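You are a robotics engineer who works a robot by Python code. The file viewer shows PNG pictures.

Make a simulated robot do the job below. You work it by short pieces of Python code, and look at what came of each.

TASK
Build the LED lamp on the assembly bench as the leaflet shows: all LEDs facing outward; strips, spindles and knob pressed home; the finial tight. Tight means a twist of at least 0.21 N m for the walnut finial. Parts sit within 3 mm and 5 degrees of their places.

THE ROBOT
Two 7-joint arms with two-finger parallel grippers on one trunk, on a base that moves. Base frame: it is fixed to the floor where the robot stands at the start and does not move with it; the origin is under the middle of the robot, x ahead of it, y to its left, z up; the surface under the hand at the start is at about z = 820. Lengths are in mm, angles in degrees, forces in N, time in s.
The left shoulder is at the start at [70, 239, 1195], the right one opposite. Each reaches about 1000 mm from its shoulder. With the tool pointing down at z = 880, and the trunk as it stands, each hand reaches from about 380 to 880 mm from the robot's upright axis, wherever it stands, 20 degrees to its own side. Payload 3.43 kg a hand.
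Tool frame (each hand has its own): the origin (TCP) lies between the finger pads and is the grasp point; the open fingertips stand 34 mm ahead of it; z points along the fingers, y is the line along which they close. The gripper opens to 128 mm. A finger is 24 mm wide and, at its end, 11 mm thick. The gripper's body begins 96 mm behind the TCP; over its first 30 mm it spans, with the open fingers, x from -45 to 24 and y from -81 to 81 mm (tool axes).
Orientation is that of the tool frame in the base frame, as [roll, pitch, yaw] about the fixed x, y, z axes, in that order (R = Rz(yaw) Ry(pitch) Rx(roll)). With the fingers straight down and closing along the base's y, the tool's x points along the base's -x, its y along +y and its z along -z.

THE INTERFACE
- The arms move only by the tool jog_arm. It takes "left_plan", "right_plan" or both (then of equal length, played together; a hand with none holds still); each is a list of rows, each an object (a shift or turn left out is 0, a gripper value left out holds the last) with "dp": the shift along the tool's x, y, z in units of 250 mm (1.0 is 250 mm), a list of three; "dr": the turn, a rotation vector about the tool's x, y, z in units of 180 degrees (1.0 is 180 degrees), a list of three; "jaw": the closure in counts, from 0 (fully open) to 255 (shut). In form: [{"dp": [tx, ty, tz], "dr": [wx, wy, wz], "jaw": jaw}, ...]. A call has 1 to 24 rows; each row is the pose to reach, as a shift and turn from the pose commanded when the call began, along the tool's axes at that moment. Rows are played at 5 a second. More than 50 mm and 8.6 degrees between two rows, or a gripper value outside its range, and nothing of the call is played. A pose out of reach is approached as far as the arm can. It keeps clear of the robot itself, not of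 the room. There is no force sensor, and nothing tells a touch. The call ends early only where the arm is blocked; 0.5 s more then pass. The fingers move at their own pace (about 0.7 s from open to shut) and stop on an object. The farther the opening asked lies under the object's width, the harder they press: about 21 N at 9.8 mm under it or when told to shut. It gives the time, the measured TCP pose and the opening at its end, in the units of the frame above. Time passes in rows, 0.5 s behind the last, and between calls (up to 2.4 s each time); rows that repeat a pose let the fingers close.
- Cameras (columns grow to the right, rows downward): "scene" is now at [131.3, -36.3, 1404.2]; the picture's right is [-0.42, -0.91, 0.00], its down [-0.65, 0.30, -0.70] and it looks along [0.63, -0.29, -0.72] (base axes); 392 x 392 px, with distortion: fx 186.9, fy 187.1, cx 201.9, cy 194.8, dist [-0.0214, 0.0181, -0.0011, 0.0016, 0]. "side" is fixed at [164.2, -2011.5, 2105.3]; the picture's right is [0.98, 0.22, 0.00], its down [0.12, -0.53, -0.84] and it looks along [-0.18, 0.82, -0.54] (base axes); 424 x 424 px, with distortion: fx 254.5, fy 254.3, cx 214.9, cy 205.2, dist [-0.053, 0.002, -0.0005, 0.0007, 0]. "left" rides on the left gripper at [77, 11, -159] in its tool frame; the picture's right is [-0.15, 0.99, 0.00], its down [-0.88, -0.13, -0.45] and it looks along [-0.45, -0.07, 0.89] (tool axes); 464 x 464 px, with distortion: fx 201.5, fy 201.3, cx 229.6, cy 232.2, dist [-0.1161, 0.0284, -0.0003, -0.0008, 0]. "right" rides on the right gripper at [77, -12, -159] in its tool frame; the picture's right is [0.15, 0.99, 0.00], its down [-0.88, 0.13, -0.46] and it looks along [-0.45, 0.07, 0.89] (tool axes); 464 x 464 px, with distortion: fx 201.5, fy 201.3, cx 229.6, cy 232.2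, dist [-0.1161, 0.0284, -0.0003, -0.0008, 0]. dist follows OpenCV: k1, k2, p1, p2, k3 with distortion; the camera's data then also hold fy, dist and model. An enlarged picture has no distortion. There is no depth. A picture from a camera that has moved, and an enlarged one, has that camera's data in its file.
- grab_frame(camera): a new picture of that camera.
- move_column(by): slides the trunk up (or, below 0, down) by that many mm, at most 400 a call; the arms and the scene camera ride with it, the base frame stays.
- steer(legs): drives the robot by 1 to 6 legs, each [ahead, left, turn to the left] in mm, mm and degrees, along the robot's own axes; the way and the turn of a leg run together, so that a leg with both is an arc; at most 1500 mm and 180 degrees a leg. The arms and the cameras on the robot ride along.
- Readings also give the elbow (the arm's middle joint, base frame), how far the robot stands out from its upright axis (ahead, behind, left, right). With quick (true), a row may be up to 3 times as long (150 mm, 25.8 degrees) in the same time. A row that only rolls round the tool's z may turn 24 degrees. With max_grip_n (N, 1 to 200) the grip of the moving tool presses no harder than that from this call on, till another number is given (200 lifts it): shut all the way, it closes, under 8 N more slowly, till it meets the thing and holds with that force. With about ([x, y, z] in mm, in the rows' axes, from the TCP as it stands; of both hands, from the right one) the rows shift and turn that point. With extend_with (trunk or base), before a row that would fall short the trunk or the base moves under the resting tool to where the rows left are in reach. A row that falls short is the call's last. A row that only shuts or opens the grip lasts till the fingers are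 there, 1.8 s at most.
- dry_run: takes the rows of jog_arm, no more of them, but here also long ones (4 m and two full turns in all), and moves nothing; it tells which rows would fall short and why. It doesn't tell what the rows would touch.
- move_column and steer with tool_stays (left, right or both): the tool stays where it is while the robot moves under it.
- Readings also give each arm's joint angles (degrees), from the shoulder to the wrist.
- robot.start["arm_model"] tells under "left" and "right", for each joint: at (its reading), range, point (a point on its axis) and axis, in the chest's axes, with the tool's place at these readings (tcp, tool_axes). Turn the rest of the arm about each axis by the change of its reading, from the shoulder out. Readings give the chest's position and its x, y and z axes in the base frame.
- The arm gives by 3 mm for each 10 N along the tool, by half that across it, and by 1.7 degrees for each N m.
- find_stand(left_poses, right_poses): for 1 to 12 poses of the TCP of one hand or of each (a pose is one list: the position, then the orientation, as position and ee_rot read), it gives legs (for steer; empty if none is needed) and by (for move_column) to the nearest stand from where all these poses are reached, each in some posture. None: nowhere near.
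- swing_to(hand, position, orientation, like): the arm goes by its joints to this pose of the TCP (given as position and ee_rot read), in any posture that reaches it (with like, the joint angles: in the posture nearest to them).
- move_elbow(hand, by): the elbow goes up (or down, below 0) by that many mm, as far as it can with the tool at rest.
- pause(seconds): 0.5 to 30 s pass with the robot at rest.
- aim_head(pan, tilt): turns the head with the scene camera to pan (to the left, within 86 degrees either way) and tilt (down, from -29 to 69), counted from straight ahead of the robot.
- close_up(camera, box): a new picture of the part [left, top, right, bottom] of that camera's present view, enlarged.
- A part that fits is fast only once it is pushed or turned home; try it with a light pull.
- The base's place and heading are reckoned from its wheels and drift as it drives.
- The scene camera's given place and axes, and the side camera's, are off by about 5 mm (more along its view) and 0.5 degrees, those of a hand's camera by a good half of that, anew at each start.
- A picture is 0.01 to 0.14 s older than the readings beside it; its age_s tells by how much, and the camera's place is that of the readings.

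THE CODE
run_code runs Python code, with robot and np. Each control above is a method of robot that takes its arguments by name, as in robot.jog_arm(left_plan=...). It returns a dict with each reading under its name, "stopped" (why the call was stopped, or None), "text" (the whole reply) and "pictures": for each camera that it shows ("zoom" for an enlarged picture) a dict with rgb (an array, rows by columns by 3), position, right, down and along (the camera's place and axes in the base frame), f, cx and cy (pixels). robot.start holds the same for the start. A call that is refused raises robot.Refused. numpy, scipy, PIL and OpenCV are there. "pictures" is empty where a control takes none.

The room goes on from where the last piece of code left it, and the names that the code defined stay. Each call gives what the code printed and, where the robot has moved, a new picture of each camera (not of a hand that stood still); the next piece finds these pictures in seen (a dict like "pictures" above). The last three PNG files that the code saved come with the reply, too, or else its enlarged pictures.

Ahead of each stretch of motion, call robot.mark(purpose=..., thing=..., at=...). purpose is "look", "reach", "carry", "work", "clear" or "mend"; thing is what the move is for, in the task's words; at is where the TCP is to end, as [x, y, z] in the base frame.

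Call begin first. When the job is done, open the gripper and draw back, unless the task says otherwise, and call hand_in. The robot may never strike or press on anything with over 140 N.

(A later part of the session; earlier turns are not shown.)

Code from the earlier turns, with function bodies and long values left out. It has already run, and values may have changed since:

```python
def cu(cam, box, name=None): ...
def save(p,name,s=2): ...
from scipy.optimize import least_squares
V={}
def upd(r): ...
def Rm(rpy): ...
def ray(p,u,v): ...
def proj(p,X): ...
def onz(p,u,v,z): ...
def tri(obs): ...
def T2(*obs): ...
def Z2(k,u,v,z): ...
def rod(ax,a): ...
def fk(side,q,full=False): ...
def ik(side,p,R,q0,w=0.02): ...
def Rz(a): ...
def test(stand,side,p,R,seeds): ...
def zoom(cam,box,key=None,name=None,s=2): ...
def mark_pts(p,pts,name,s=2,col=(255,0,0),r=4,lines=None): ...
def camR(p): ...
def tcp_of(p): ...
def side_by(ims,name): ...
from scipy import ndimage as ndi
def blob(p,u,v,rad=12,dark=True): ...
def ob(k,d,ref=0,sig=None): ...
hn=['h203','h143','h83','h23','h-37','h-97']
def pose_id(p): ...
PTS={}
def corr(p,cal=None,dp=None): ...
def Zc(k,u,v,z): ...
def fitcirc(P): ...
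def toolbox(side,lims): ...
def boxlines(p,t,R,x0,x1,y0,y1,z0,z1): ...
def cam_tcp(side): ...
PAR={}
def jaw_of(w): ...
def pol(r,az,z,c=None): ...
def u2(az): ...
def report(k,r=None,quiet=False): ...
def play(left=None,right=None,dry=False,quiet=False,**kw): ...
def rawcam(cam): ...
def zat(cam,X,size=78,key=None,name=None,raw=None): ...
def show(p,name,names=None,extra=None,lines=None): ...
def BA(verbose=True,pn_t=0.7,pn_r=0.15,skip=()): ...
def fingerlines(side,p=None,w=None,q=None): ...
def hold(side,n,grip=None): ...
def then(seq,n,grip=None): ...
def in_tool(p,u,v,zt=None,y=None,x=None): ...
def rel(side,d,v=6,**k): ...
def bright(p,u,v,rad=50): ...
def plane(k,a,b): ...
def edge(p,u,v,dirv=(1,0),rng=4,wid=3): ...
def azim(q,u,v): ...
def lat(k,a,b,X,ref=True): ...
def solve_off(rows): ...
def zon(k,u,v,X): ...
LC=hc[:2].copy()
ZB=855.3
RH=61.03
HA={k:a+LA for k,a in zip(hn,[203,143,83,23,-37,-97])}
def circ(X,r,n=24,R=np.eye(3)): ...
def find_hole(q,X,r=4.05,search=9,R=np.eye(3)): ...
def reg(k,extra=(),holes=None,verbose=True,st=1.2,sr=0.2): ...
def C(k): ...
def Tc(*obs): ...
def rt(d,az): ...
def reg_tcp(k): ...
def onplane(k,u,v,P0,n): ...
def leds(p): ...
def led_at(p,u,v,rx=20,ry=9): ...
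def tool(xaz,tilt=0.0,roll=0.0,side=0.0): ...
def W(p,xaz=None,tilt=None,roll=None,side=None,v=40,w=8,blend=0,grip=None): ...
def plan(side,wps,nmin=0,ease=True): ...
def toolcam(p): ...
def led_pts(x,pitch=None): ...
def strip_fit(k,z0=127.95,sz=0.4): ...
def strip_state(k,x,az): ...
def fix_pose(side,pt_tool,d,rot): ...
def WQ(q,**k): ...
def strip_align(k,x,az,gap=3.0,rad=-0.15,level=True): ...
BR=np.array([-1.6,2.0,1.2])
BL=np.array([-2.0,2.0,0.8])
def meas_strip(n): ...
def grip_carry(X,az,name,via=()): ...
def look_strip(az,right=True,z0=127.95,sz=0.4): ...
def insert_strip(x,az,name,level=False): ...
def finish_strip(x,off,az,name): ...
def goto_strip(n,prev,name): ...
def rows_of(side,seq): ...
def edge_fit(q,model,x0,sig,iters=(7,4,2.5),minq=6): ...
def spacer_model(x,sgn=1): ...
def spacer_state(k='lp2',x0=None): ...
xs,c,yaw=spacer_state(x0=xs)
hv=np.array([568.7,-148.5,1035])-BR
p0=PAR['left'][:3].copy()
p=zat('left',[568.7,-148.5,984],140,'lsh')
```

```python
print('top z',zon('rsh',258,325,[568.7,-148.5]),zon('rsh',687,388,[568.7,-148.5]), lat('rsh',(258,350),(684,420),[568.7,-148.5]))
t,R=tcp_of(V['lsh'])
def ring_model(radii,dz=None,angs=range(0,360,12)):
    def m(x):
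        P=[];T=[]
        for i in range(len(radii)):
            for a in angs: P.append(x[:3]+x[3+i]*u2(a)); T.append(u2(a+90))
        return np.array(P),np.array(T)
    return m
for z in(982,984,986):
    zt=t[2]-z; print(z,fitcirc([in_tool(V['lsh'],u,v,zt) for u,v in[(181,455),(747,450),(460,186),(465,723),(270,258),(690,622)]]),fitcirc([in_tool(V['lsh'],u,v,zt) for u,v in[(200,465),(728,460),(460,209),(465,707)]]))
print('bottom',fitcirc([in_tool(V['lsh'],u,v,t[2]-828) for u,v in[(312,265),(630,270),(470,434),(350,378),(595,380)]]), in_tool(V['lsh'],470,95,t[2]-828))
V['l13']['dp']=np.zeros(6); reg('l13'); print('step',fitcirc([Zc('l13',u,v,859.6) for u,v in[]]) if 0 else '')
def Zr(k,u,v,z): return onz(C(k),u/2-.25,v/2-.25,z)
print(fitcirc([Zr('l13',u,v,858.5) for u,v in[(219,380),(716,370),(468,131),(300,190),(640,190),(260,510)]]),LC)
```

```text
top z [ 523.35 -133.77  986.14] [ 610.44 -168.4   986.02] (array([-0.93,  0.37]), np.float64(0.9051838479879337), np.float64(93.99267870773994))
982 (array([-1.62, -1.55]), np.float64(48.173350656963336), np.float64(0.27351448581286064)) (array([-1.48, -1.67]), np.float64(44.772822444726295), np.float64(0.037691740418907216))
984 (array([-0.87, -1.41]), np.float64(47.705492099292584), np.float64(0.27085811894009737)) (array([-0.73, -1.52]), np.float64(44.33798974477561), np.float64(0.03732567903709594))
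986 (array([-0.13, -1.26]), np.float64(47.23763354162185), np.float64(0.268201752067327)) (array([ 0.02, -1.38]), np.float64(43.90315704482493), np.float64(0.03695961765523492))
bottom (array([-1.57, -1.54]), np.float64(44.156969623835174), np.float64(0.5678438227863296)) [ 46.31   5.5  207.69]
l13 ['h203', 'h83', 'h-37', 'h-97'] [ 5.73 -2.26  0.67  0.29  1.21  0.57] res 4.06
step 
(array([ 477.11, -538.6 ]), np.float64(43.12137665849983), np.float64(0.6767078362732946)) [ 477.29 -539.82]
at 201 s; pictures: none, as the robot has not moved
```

```python
d=tool(152)@np.array([-0.3,-1.35,55]); p0=PAR['left'][:3].copy()
robot.mark(purpose="reach", thing="shade", at=(p0+d).tolist())
r=play(left=then(plan('left',[W(p0+[d[0],d[1],-15],v=18,blend=.5,grip=108),W(p0+d,v=18)]),2,0))
assert 91<r['left_grip_width']<96
robot.mark(purpose="carry", thing="shade", at=[LC[0],LC[1],1007])
p0=PAR['left'][:3].copy(); hv=np.r_[LC,1012+152]-[-1.8,1.3,1]
r=play(left=plan('left',[W(p0+[0,0,25],v=14,blend=.5),W([p0[0],p0[1],1228],v=42,blend=1.5),W(np.r_[hv[:2],1228],150,v=42,blend=.5),W(hv,v=20)]))
p=zat('left',np.r_[LC,1080],150,'lsh2'); save(p,'a.png')
p2=zat('right',np.r_[LC,1020],110,'rsh2','b.png'); p3=zat('scene',np.r_[LC,1010],65,'ssh2','c.png')
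```

```text
left t 203.1 cmd [ 569.93 -151.83  978.8   152.      0.      0.      0.  ] cam-cmd [-1.42  2.85  0.86] [-0.04 -0.03 -0.21] read-cmd [-1.43  2.43  1.1 ] [-0.   0.  -0.3] grip 93.4 q [99.3, 62.5, -114.1, 124.1, -95.5, 74.4, -121.6]
left t 208.4 cmd [ 479.09 -541.12 1163.    150.      0.      0.      0.  ] cam-cmd [-2.65  1.31  1.19] [-0.06 -0.04 -0.03] read-cmd [-2.49  1.02  0.9 ] [ 0.  -0.  -0.2] grip 93.5 q [112.0, 8.5, -101.6, 92.5, -68.7, 81.3, -104.9]
at 208 s; pictures: scene, left, side, a.png, b.png, c.png
```

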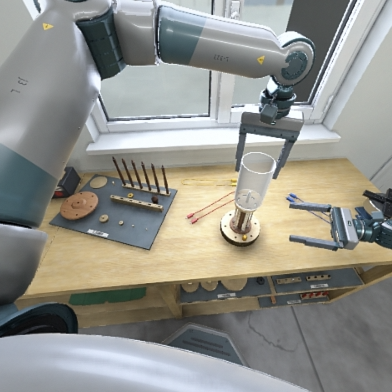

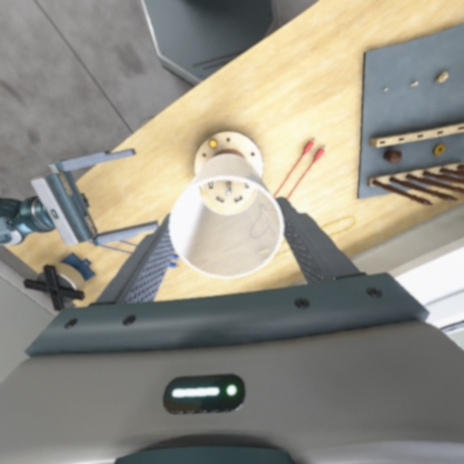

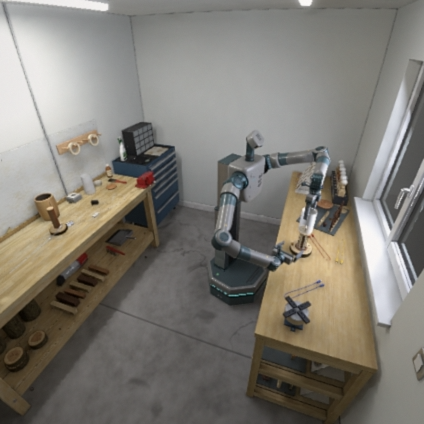

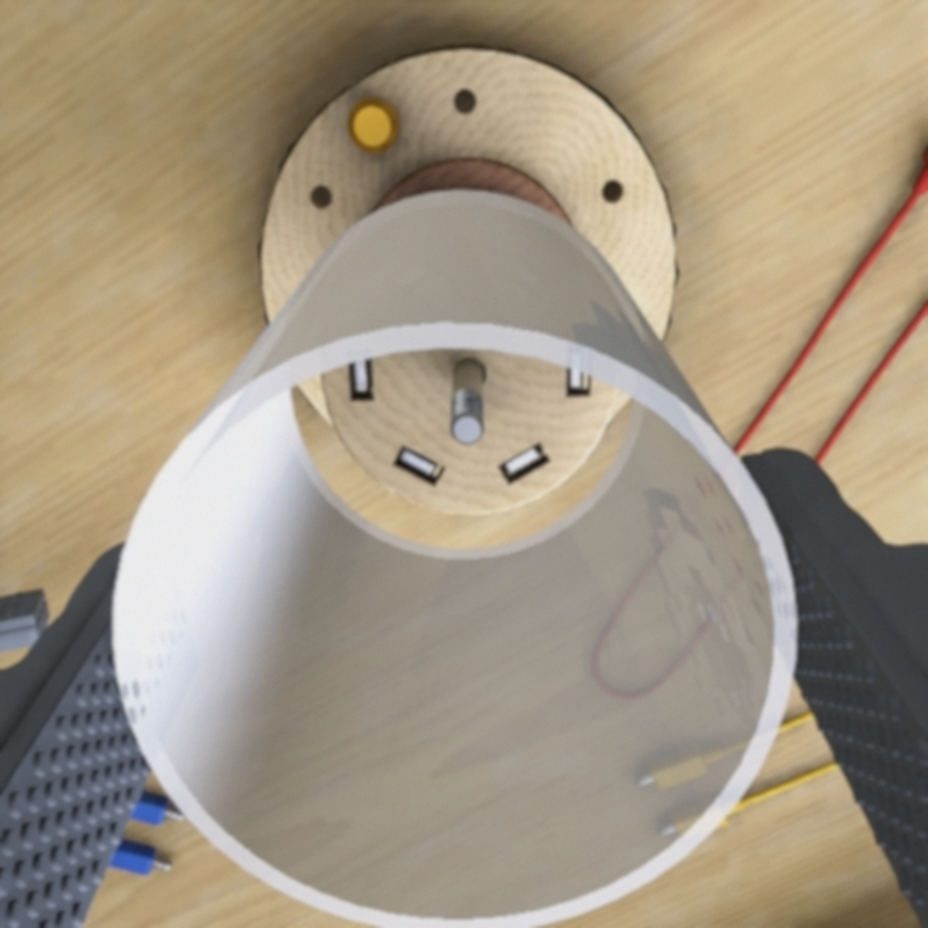

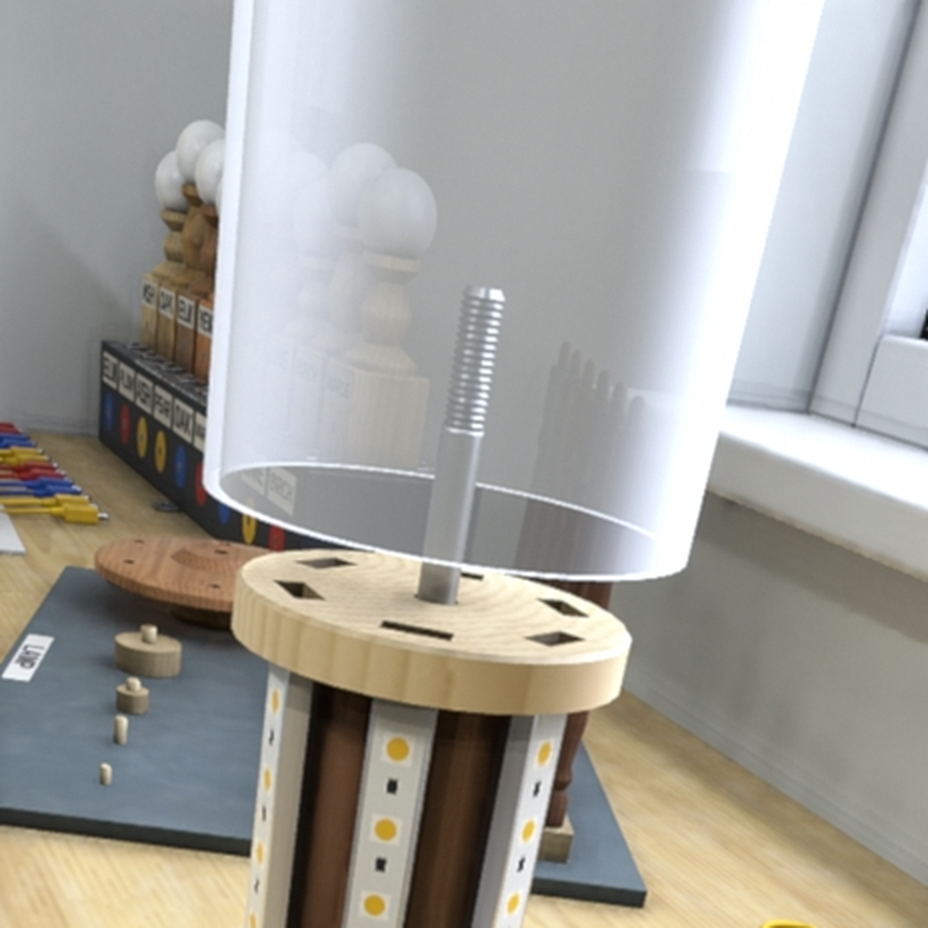

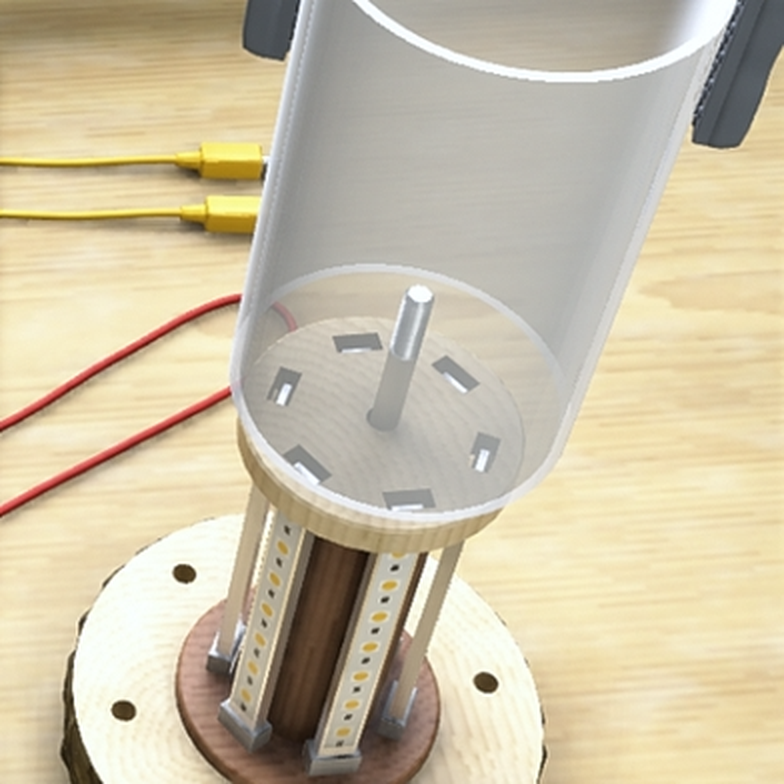

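```python
rows=[]
for k,A_,B_,w in [('rsh2',((205,460),(694,530)),((429,500),(470,505)),1),('ssh2',((234,365),(570,440)),((383,385),(410,392)),.6)]:
    n,o1,d1=lat(k,*A_,LC); n,o2,d2=lat(k,*B_,LC); print(k,n,round(o1,2),round(o2,2),round(d1,1),round(d2,1)); rows.append((n,o2-o1,w))
print('higher',lat('rsh2',(232,20),(819,20),LC),zon('rsh2',232,20,LC),lat('ssh2',(287,90),(677,165),LC))
dd,_=solve_off(rows); print(dd, zon('rsh2',203,480,LC),zon('rsh2',690,560,LC))
```

```text
rsh2 [-0.84  0.54] 1.7 1.29 94.3 8.0
ssh2 [0.56 0.83] -2.33 0.52 91.3 8.0
higher (array([-0.84,  0.54]), np.float64(1.5404379702991922), np.float64(94.26639921108523)) [ 432.74 -519.96 1082.39] (array([0.56, 0.83]), np.float64(-0.8949526458791591), np.float64(94.30785486058662))
[1.87 2.18] [ 432.89 -520.01 1015.71] [ 512.16 -569.79 1016.02]
at 208 s; pictures: none, as the robot has not moved
```

```python
p0=PAR['left'][:3].copy()+[1.1,0.9,0]
r=play(left=plan('left',[W(p0+[0,0,-10],v=10),W(p0+[-.4,-.6,-149],v=24)]))
p=zat('left',np.r_[LC,870]+15*u2(150),110,'lsh2'); save(p,'a.png'); reg('lsh2',holes=['h203','h143','h83'])
p2=zat('right',np.r_[LC,862],78,'rsh2','b.png'); reg('rsh2',holes=['h203','h-97','h-37'])
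p3=zat('scene',np.r_[LC,862],45,'ssh2','c.png'); reg('ssh2',holes=['h203','h143','h83','h-97'],st=3,sr=.3)
```

```text
left t 210.6 cmd [ 479.79 -540.82 1014.    150.      0.      0.      0.  ] cam-cmd [-0.61  2.74  2.14] [-0.09  0.04 -0.1 ] read-cmd [-2.09  1.72  0.9 ] [ 0.05  0.09 -0.2 ] grip 93.5 q [100.3, 7.4, -109.1, 94.9, -81.1, 71.6, -100.7]
lsh2 ['h203', 'h143', 'h83'] [-0.61 -1.06 -0.94 -0.12  0.09 -0.06] res 0.1
rsh2 ['h203', 'h-97', 'h-37'] [ 0.33 -0.56 -0.48 -0.13 -0.02 -0.07] res 0.01
ssh2 ['h203', 'h143', 'h83', 'h-97'] [ 0.86 -1.53 -0.97 -0.03  0.02  0.08] res 0.06
at 211 s; pictures: scene, left, side, a.png, b.png, c.png
```

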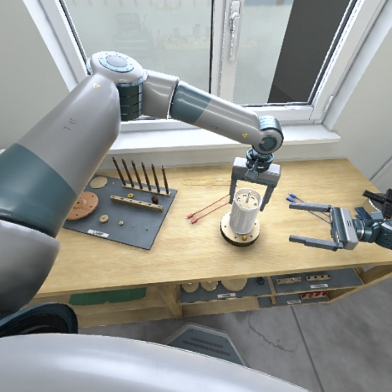

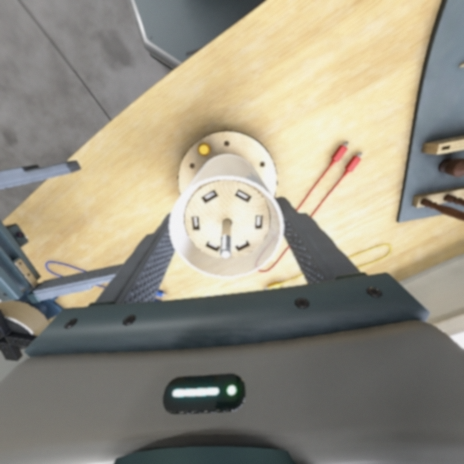

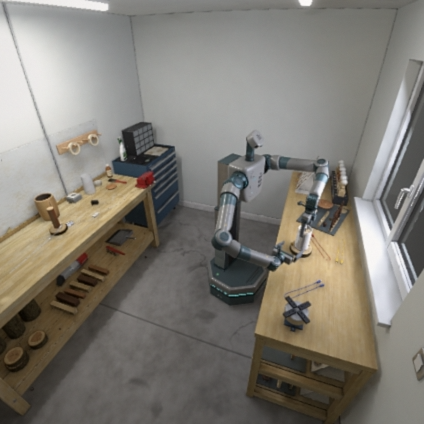

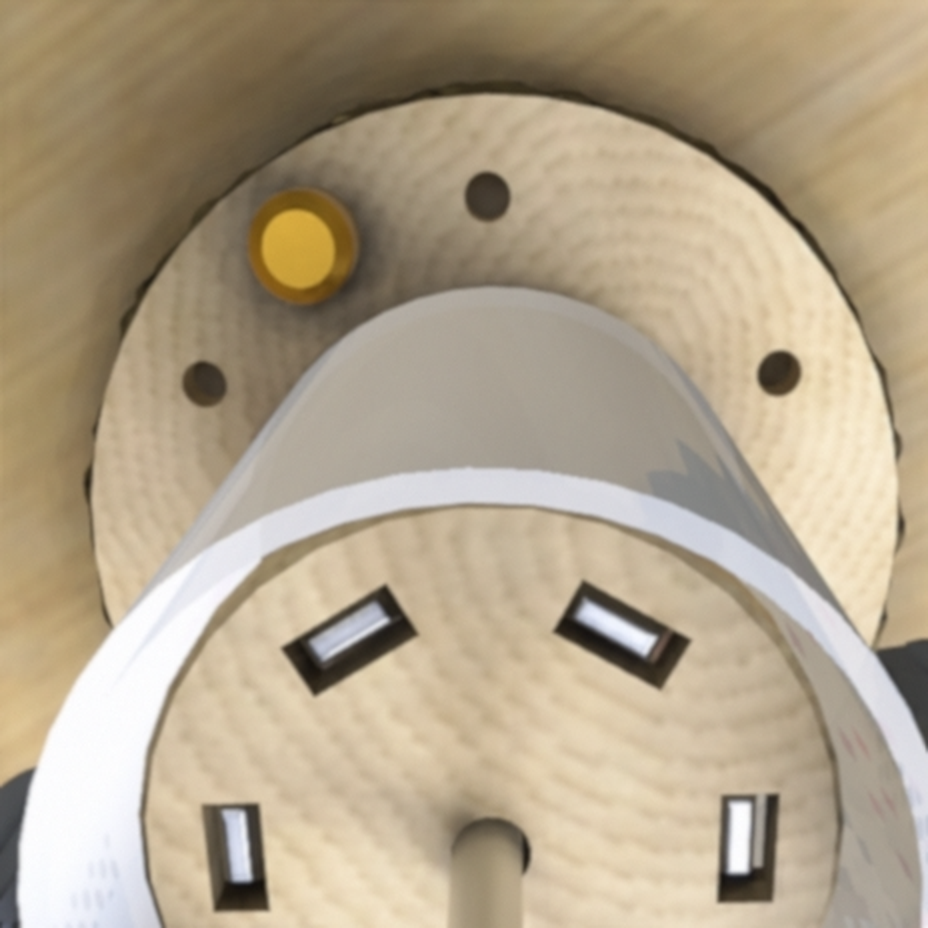

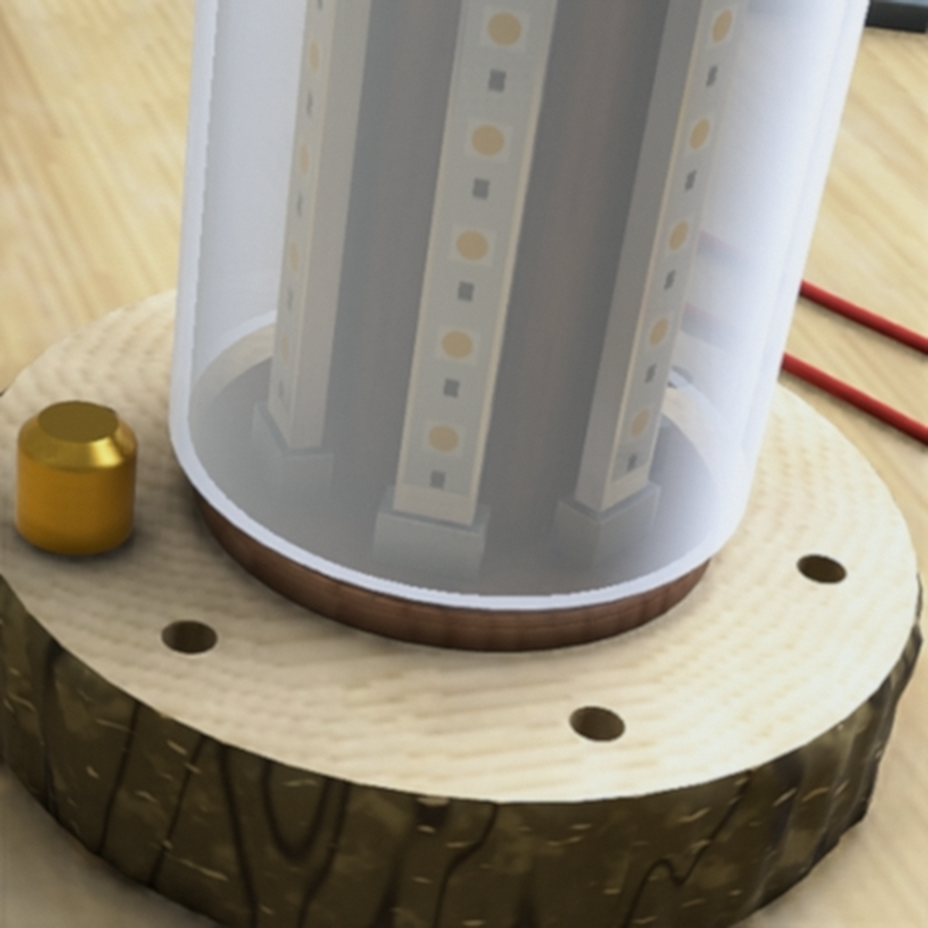

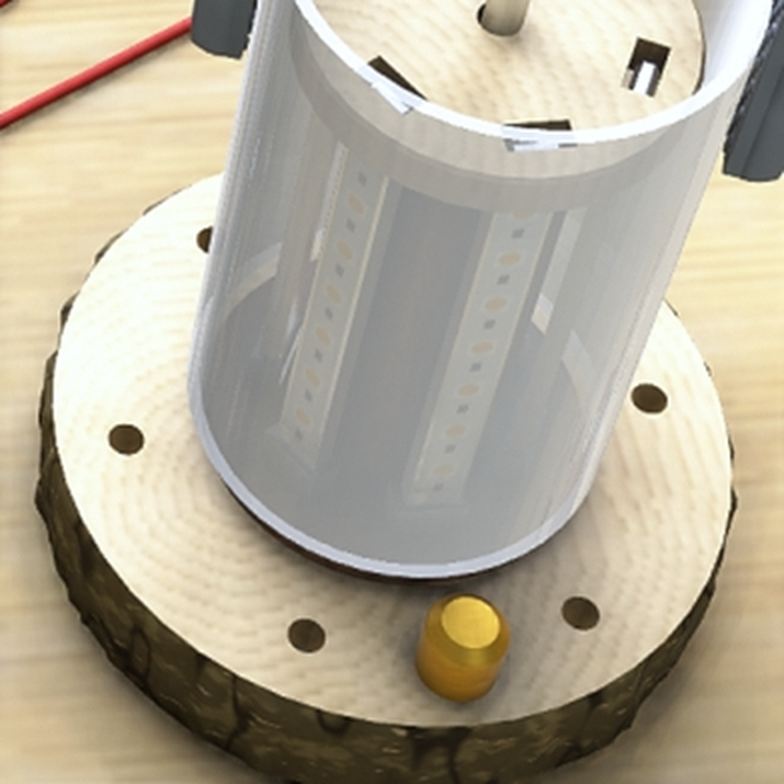

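```python
def ring_fit(obs,r,x0):
    def f(x):
        out=[]
        for k,pts in obs:
            q=C(k)
            for u,v in pts:
                X=onz(q,u/2-.25,v/2-.25,x[2]); out.append(np.linalg.norm(X[:2]-x[:2])-r)
        return np.array(out)
    s=least_squares(f,x0); return s.x,s.fun
x,e=ring_fit([('rsh2',[(169,425),(200,495),(300,565),(400,599),(500,610),(600,601),(700,566),(745,508)]),('ssh2',[(188,390),(225,482),(300,547),(410,578),(500,566),(575,512)]),('lsh2',[(360,327),(420,297),(490,286),(570,298),(640,333)])],47,np.r_[LC,866])
print(x-np.r_[LC,0],e)
print(lat('rsh2',(171,380),(757,470),LC),lat('ssh2',(191,360),(600,465),LC,False))
```

```text
[ -0.22   0.36 865.75] [-0.2   0.11  0.12  0.33 -0.13 -0.61  0.08 -0.01 -0.18 -0.1   0.27  0.1   0.15 -0.11 -0.4  -0.03 -0.03 -0.07 -0.11]
(array([-0.84,  0.54]), np.float64(0.2785180727320487), np.float64(93.83031957544405)) (array([0.56, 0.83]), np.float64(-0.2102840239418279), np.float64(93.25656487979421))
at 211 s; pictures: none, as the robot has not moved
```

```python
p0=PAR['left'][:3].copy()+[0.25,-0.2,0]
r=play(left=then(plan('left',[W(p0+[0,0,-3],v=3),W(p0+[0,0,-11.3],v=3)]),1))
p2=zat('right',np.r_[LC,862],78,'rsh2','b.png'); reg('rsh2',holes=['h203','h-97','h-37'])
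p3=zat('scene',np.r_[LC,862],45,'ssh2','c.png')
```

```text
left t 212.1 cmd [ 480.04 -541.02 1002.7   150.      0.      0.      0.  ] cam-cmd [-2.98  1.6   1.82] [-0.11 -0.03 -0.09] read-cmd [-1.44  2.02  1.6 ] [ 0.05  0.09 -0.2 ] grip 93.5 q [100.2, 7.1, -110.3, 94.7, -81.1, 70.3, -100.8]
rsh2 ['h203', 'h-97', 'h-37'] [ 0.3  -0.57 -0.43 -0.14 -0.04 -0.06] res 0.02
at 212 s; pictures: scene, left, side, b.png, c.png
```

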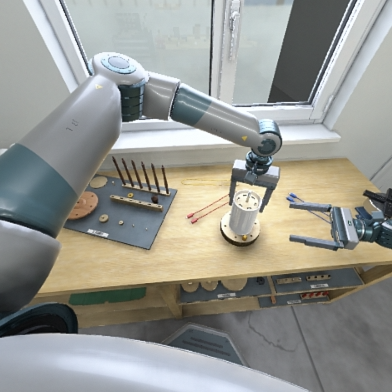

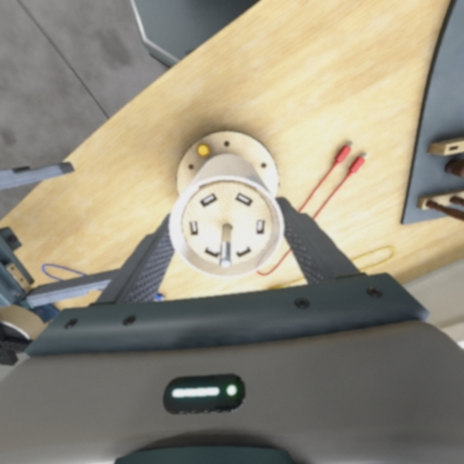

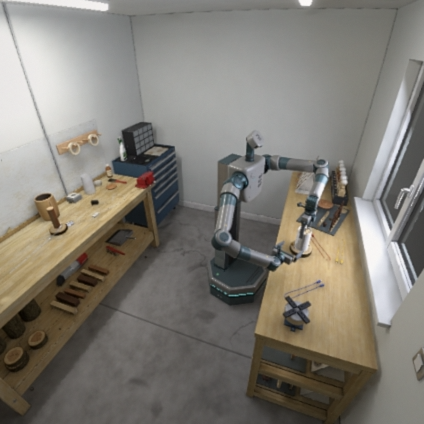

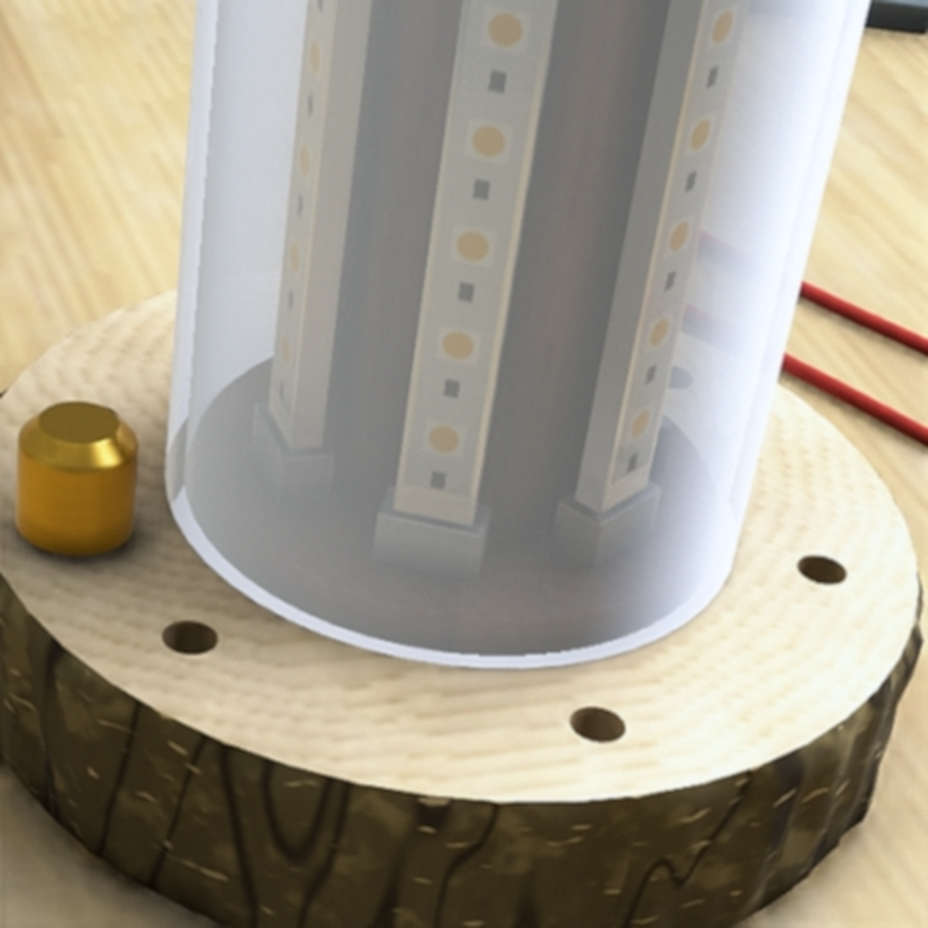

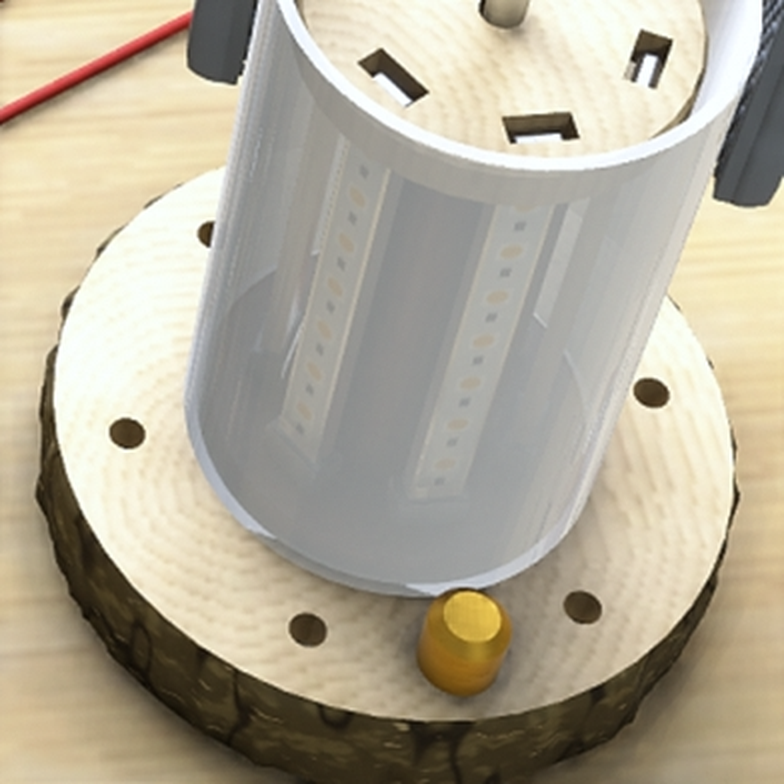

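```python
sp=PTS['sp6']
for nm,a,b in [('tenon',(841,250),(859,251)),('top cyl',(826,290),(859,293)),('bead',(806,378),(842,382)),('neck',(803,410),(832,413)),('bulge',(745,632),(786,636)),('foot',(725,750),(760,753))]:
    print(nm,round(lat('r2_mat',a,b,sp)[2],1),zon('r2_mat',(a[0]+b[0])/2,(a[1]+b[1])/2,sp)[2].round(1))
print('shoulder',zon('r2_mat',845,263,sp),'foot bottom',zon('r2_mat',741,762,sp))
robot.mark(purpose="clear", thing="shade", at=[LC[0],LC[1],1110])
play(left=hold('left',1,110),quiet=True)
def goto_spindle(n,xaz,name,off=4.0):
    sp=PTS[n]; hv=np.r_[sp[:2],0]+off*u2(xaz)-BR; hv[2]=1056
    robot.mark(purpose="reach", thing=name, at=(hv-[0,0,50]).tolist())
    p0=PAR['left'][:3].copy()
    return play(left=plan('left',[W([p0[0],p0[1],1120],v=36,blend=1.2),W(np.r_[hv[:2],1105],xaz,0,0,0,v=45,w=8.3,blend=1.2,grip=30),W(hv,v=25)]))
r=goto_spindle('sp6',128,'spindle 1')
p=zat('left',sp+[0,0,-50],78,'lsp'); show(p,'a.png',['sp6','sp5'],lines=fingerlines('left',p))
p2=zat('right',sp+[0,0,10],40,'rsp'); show(p2,'b.png',['sp6','sp5'],lines=fingerlines('left',p))
```

```text
tenon 4.8 1004.0
top cyl 10.2 993.0
bead 11.7 968.2
neck 8.6 959.1
bulge 14.7 889.4
foot 12.8 848.8
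shoulder [ 723.31 -274.26 1000.51] foot bottom [ 723.97 -274.77  845.04]
left t 216.5 cmd [ 721.91 -272.68 1056.    128.      0.      0.      0.  ] cam-cmd [-0.7   2.16  2.18] [-0.06  0.14 -0.23] read-cmd [-2.21  1.78  0.4 ] [ 0.08  0.06 -0.3 ] grip 30.2 q [101.8, 41.9, -107.9, 88.4, -80.9, 80.3, -162.8]
at 217 s; pictures: scene, left, side, a.png, b.png
```

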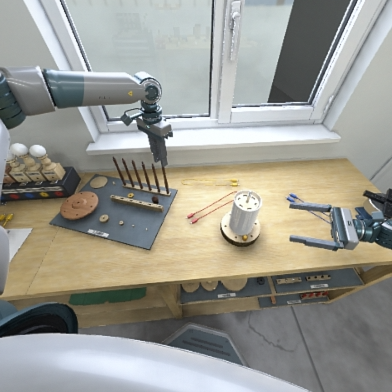

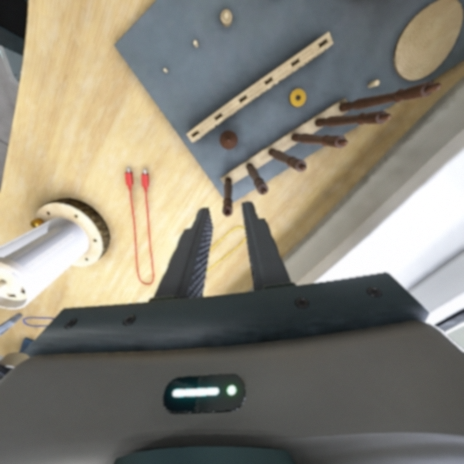

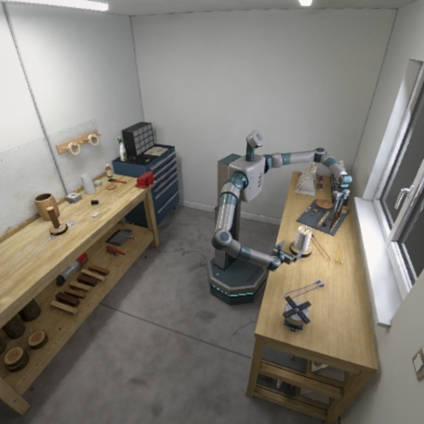

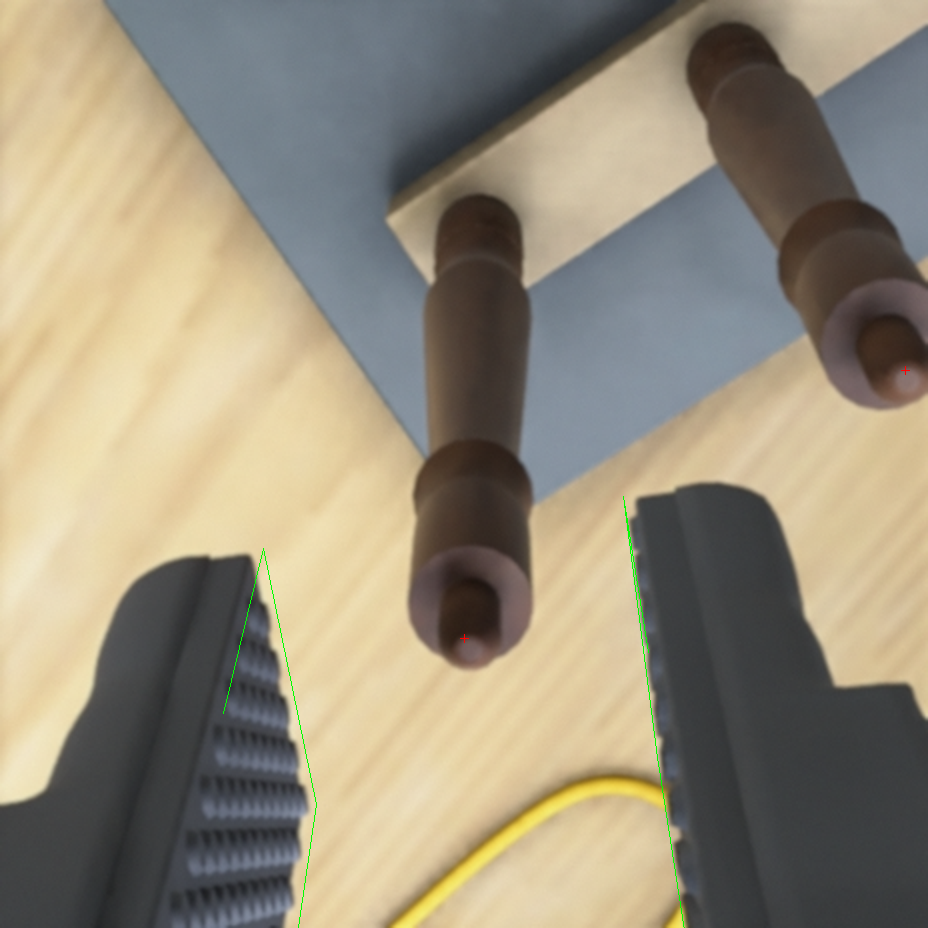

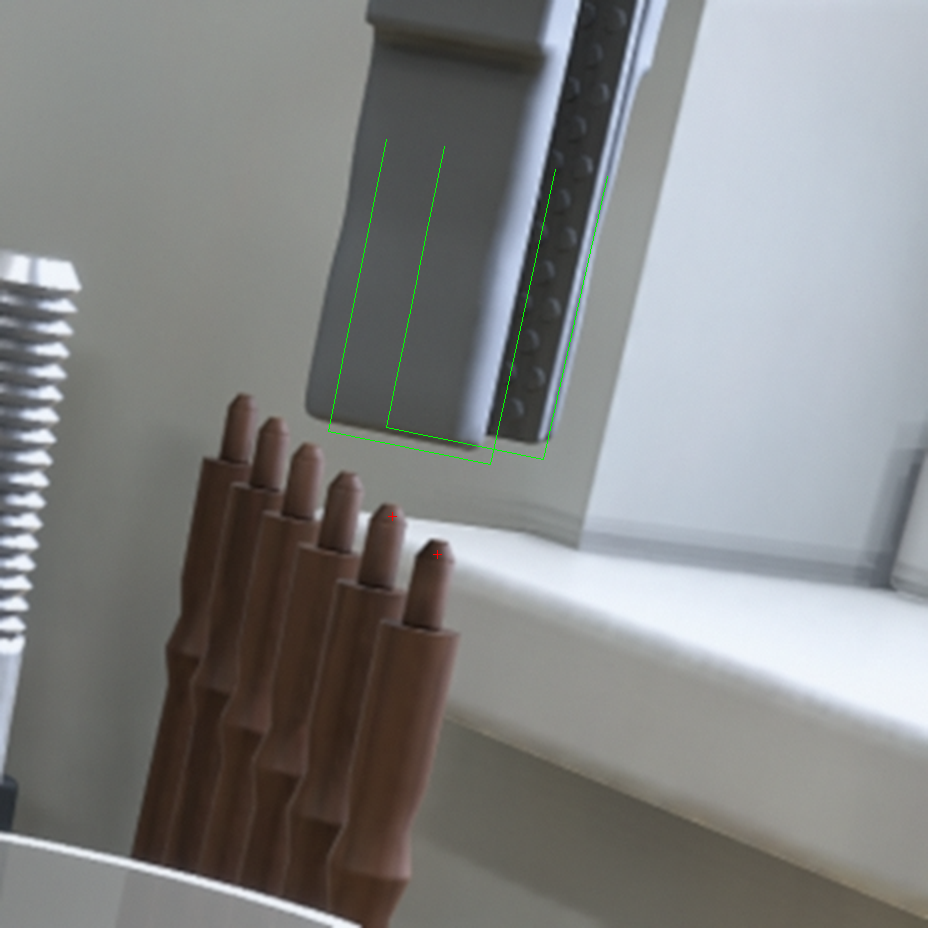

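```python
p=V['lsp']; zt=1057.2-1011.5
print('tip',in_tool(p,470,651,zt))
print('right cam: tip',zon('rsp',440,541,sp)[2],'shoulder',zon('rsp',420,626,sp)[2],'bead',zon('rsp',368,874,sp)[2],'cone start',zon('rsp',385,800,sp)[2],lat('rsp',(364,700),(443,712),sp)[2],lat('rsp',(410,590),(448,596),sp)[2],lat('rsp',(328,868),(410,880),sp)[2])
print('shoulder',fitcirc([in_tool(p,u,v,zt+11.8) for u,v in[(408,602),(533,600),(470,545),(425,563),(516,562),(425,641),(517,641)]]))
for z in(840,842,844): print('foot',z,fitcirc([in_tool(p,u,v,1057.2-z) for u,v in[(437,232),(446,208),(480,194),(512,208),(522,232)]]))
```

```text
tip [-4.38 -0.32 45.7 ]
right cam: tip 1012.993890745073 shoulder 1002.2036565772072 bead 969.4576984044011 cone start 979.490215079364 11.542698916420052 5.1750892823906485 12.404490686530403
shoulder (array([-4.31, -0.3 ]), np.float64(5.889958283671075), np.float64(0.07867655120828321))
foot 840 (array([-5.18,  0.07]), np.float64(6.680026570557379), np.float64(0.11751123682087616))
foot 842 (array([-4.74,  0.14]), np.float64(6.643863362200756), np.float64(0.11687507418041587))
foot 844 (array([-4.31,  0.21]), np.float64(6.607700153844121), np.float64(0.11623891153997334))
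at 217 s; pictures: none, as the robot has not moved
```

```python
LS=158.0
def spin_model(x):
    P=[];T=[]
    for a in range(-66,67,11): P.append(x[:3]+6.64*u2(a)); T.append(u2(a+90))
    c=x[:3]+LS*np.array([x[3],x[4],-1])
    for a in range(-75,56,10): P.append(c+5.85*u2(a)); T.append(u2(a+90))
    return np.array(P),np.array(T)
def spin_fit(k,z0,guess=(-4,0),sz=0.3,draw=None):
    p=V[k]; q=toolcam(p); g=ndi.gaussian_filter(p['rgb'].astype(float),(0.8,0.8,0)); L=g.mean(2)
    def smp(U): return ndi.map_coordinates(L,[U[:,1],U[:,0]],order=1,mode='nearest')
    A=np.array([u2(a) for a in range(-66,67,11)]); B=np.array([u2(a) for a in range(-70,51,10)]); bf=bs=None
    for dx in np.arange(-4.5,4.6,.25):
        for dy in np.arange(-2.5,2.6,.25):
            c=np.array([guess[0]+dx,guess[1]+dy,z0]); s=np.sort(smp(proj(q,c+7.2*A))-smp(proj(q,c+6.1*A)))[2:-2].mean()
            if bf is None or s>bf[0]: bf=(s,c)
            c=np.array([guess[0]+dx*.6,guess[1]+dy*.8,z0-LS]); s=np.sort(smp(proj(q,c+5.45*B))-smp(proj(q,c+6.25*B)))[2:-2].mean()
            if bs is None or s>bs[0]: bs=(s,c)
    x0=np.r_[bf[1],(bs[1]-bf[1])[:2]/LS]
    x,e,E=edge_fit(q,spin_model,x0,np.array([1,1,sz,.01,.01]),iters=(2.5,2))
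    print('foot',x[:3],'shoulder',(x[:3]+LS*np.array([x[3],x[4],-1]))[:2],'lean',np.degrees(x[3:5]),e,'contrast',round(bf[0]),round(bs[0]))
    if draw: mark_pts(p,E,draw,r=2)
    return x
xsp=spin_fit('lsp',215.2,draw='c.png')
def spin_state(k,x,az):
    t,R=reg_tcp(k); b=t+R@x[:3]; ax=R@np.array([x[3],x[4],-1.]); ax/=np.linalg.norm(ax); tip=b-11*ax
    off=rt(tip-pol(RH,az,ZB),az); off[2]=b[2]-ZB; lean=np.degrees(rt(ax,az)[:2])
    print('tip offset (rad,tan), foot height',off,'lean',lean); return tip,ax,off,lean
def look_spin(az,z0=168.2,sz=0.3,right=True,guess=(-4,0)):
    h=pol(RH,az,ZB); raw=rawcam('left'); t,R=tcp_of(raw)
    p=zat('left',t+R@[-4,0,70],80,'lk',raw=raw); x=spin_fit('lk',z0,guess,sz,draw='a.png')
    pw=zat('left',h+[0,0,0],125,'lb',raw=raw); near=[n for n in hn if abs((HA[n]-az+180)%360-180)<70]
    reg('lb',holes=near); p['dp']=pw['dp']
    o=spin_state('lk',x,az)
    if right: zat('right',h+[0,0,12],40,'rk','b.png')
    return x,o[2],o[3]
def grip_carry_spin(xsp,az,xaz,name,via=()):
    sh=xsp[:3]+LS*np.array([xsp[3],xsp[4],-1]); d=tool(PAR['left'][3])@np.array([sh[0]+4,sh[1],47]); p0=PAR['left'][:3].copy()
    robot.mark(purpose="reach", thing=name, at=(p0+d).tolist())
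    r=play(left=then(plan('left',[W(p0+[d[0],d[1],-14],v=14,blend=.5),W(p0+d,v=16)]),1,0),quiet=True)
    print('grip',r['left_grip_width']); assert 9.5<r['left_grip_width']<12.5
    tg=pol(RH,az,0)+4*u2(xaz)-BL; zz=lambda z: np.r_[tg[:2],z]
    robot.mark(purpose="carry", thing=name, at=zz(1023).tolist())
    p0=PAR['left'][:3].copy(); out=u2(az)
    wp=[W(p0+[0,0,22],v=14,blend=.6),W([p0[0],p0[1],1215],v=42,blend=1.2)]+list(via)+[W(zz(1215)+10*out,xaz,v=45,w=8.3,blend=1.2),W(zz(1075)+4*out,v=36,blend=1),W(zz(ZB+11+7+168.2-.8)+0.5*out,v=14)]
    r=play(left=plan('left',wp))
    return look_spin(az)
az=HA['h83']
x,off,lean=grip_carry_spin(xsp,az,az+14,'spindle 1')
p=zat('scene',pol(RH,az,ZB+12),30,'sk','c.png')
```

```text
foot [ -4.73   0.06 215.16] shoulder [-4.21 -0.4 ] lean [ 0.19 -0.17] (0.1, 0.93) contrast 56 14
grip 11.1
left t 223.6 cmd [ 487.14 -476.87 1040.7    96.26    0.      0.      0.  ] cam-cmd [-1.97  2.15  1.31] [ 0.15  0.15 -0.07] read-cmd [-2.24  1.27  0.6 ] [ 0.2   0.02 -0.16] grip 11.1 q [101.5, 16.6, -106.1, 105.0, -82.4, 75.0, -152.9]
foot [ -5.5    0.38 168.22] shoulder [-2.96  0.39] lean [0.92 0.  ] (0.35, 0.67) contrast 56 1
lb ['h143', 'h23'] [-0.12 -0.76 -0.84 -0.08 -0.   -0.06] res 0.05
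tip offset (rad,tan), foot height [-1.74 -0.21 17.75] lean [0.85 0.06]
at 224 s; pictures: scene, left, side, a.png, b.png, c.png
```

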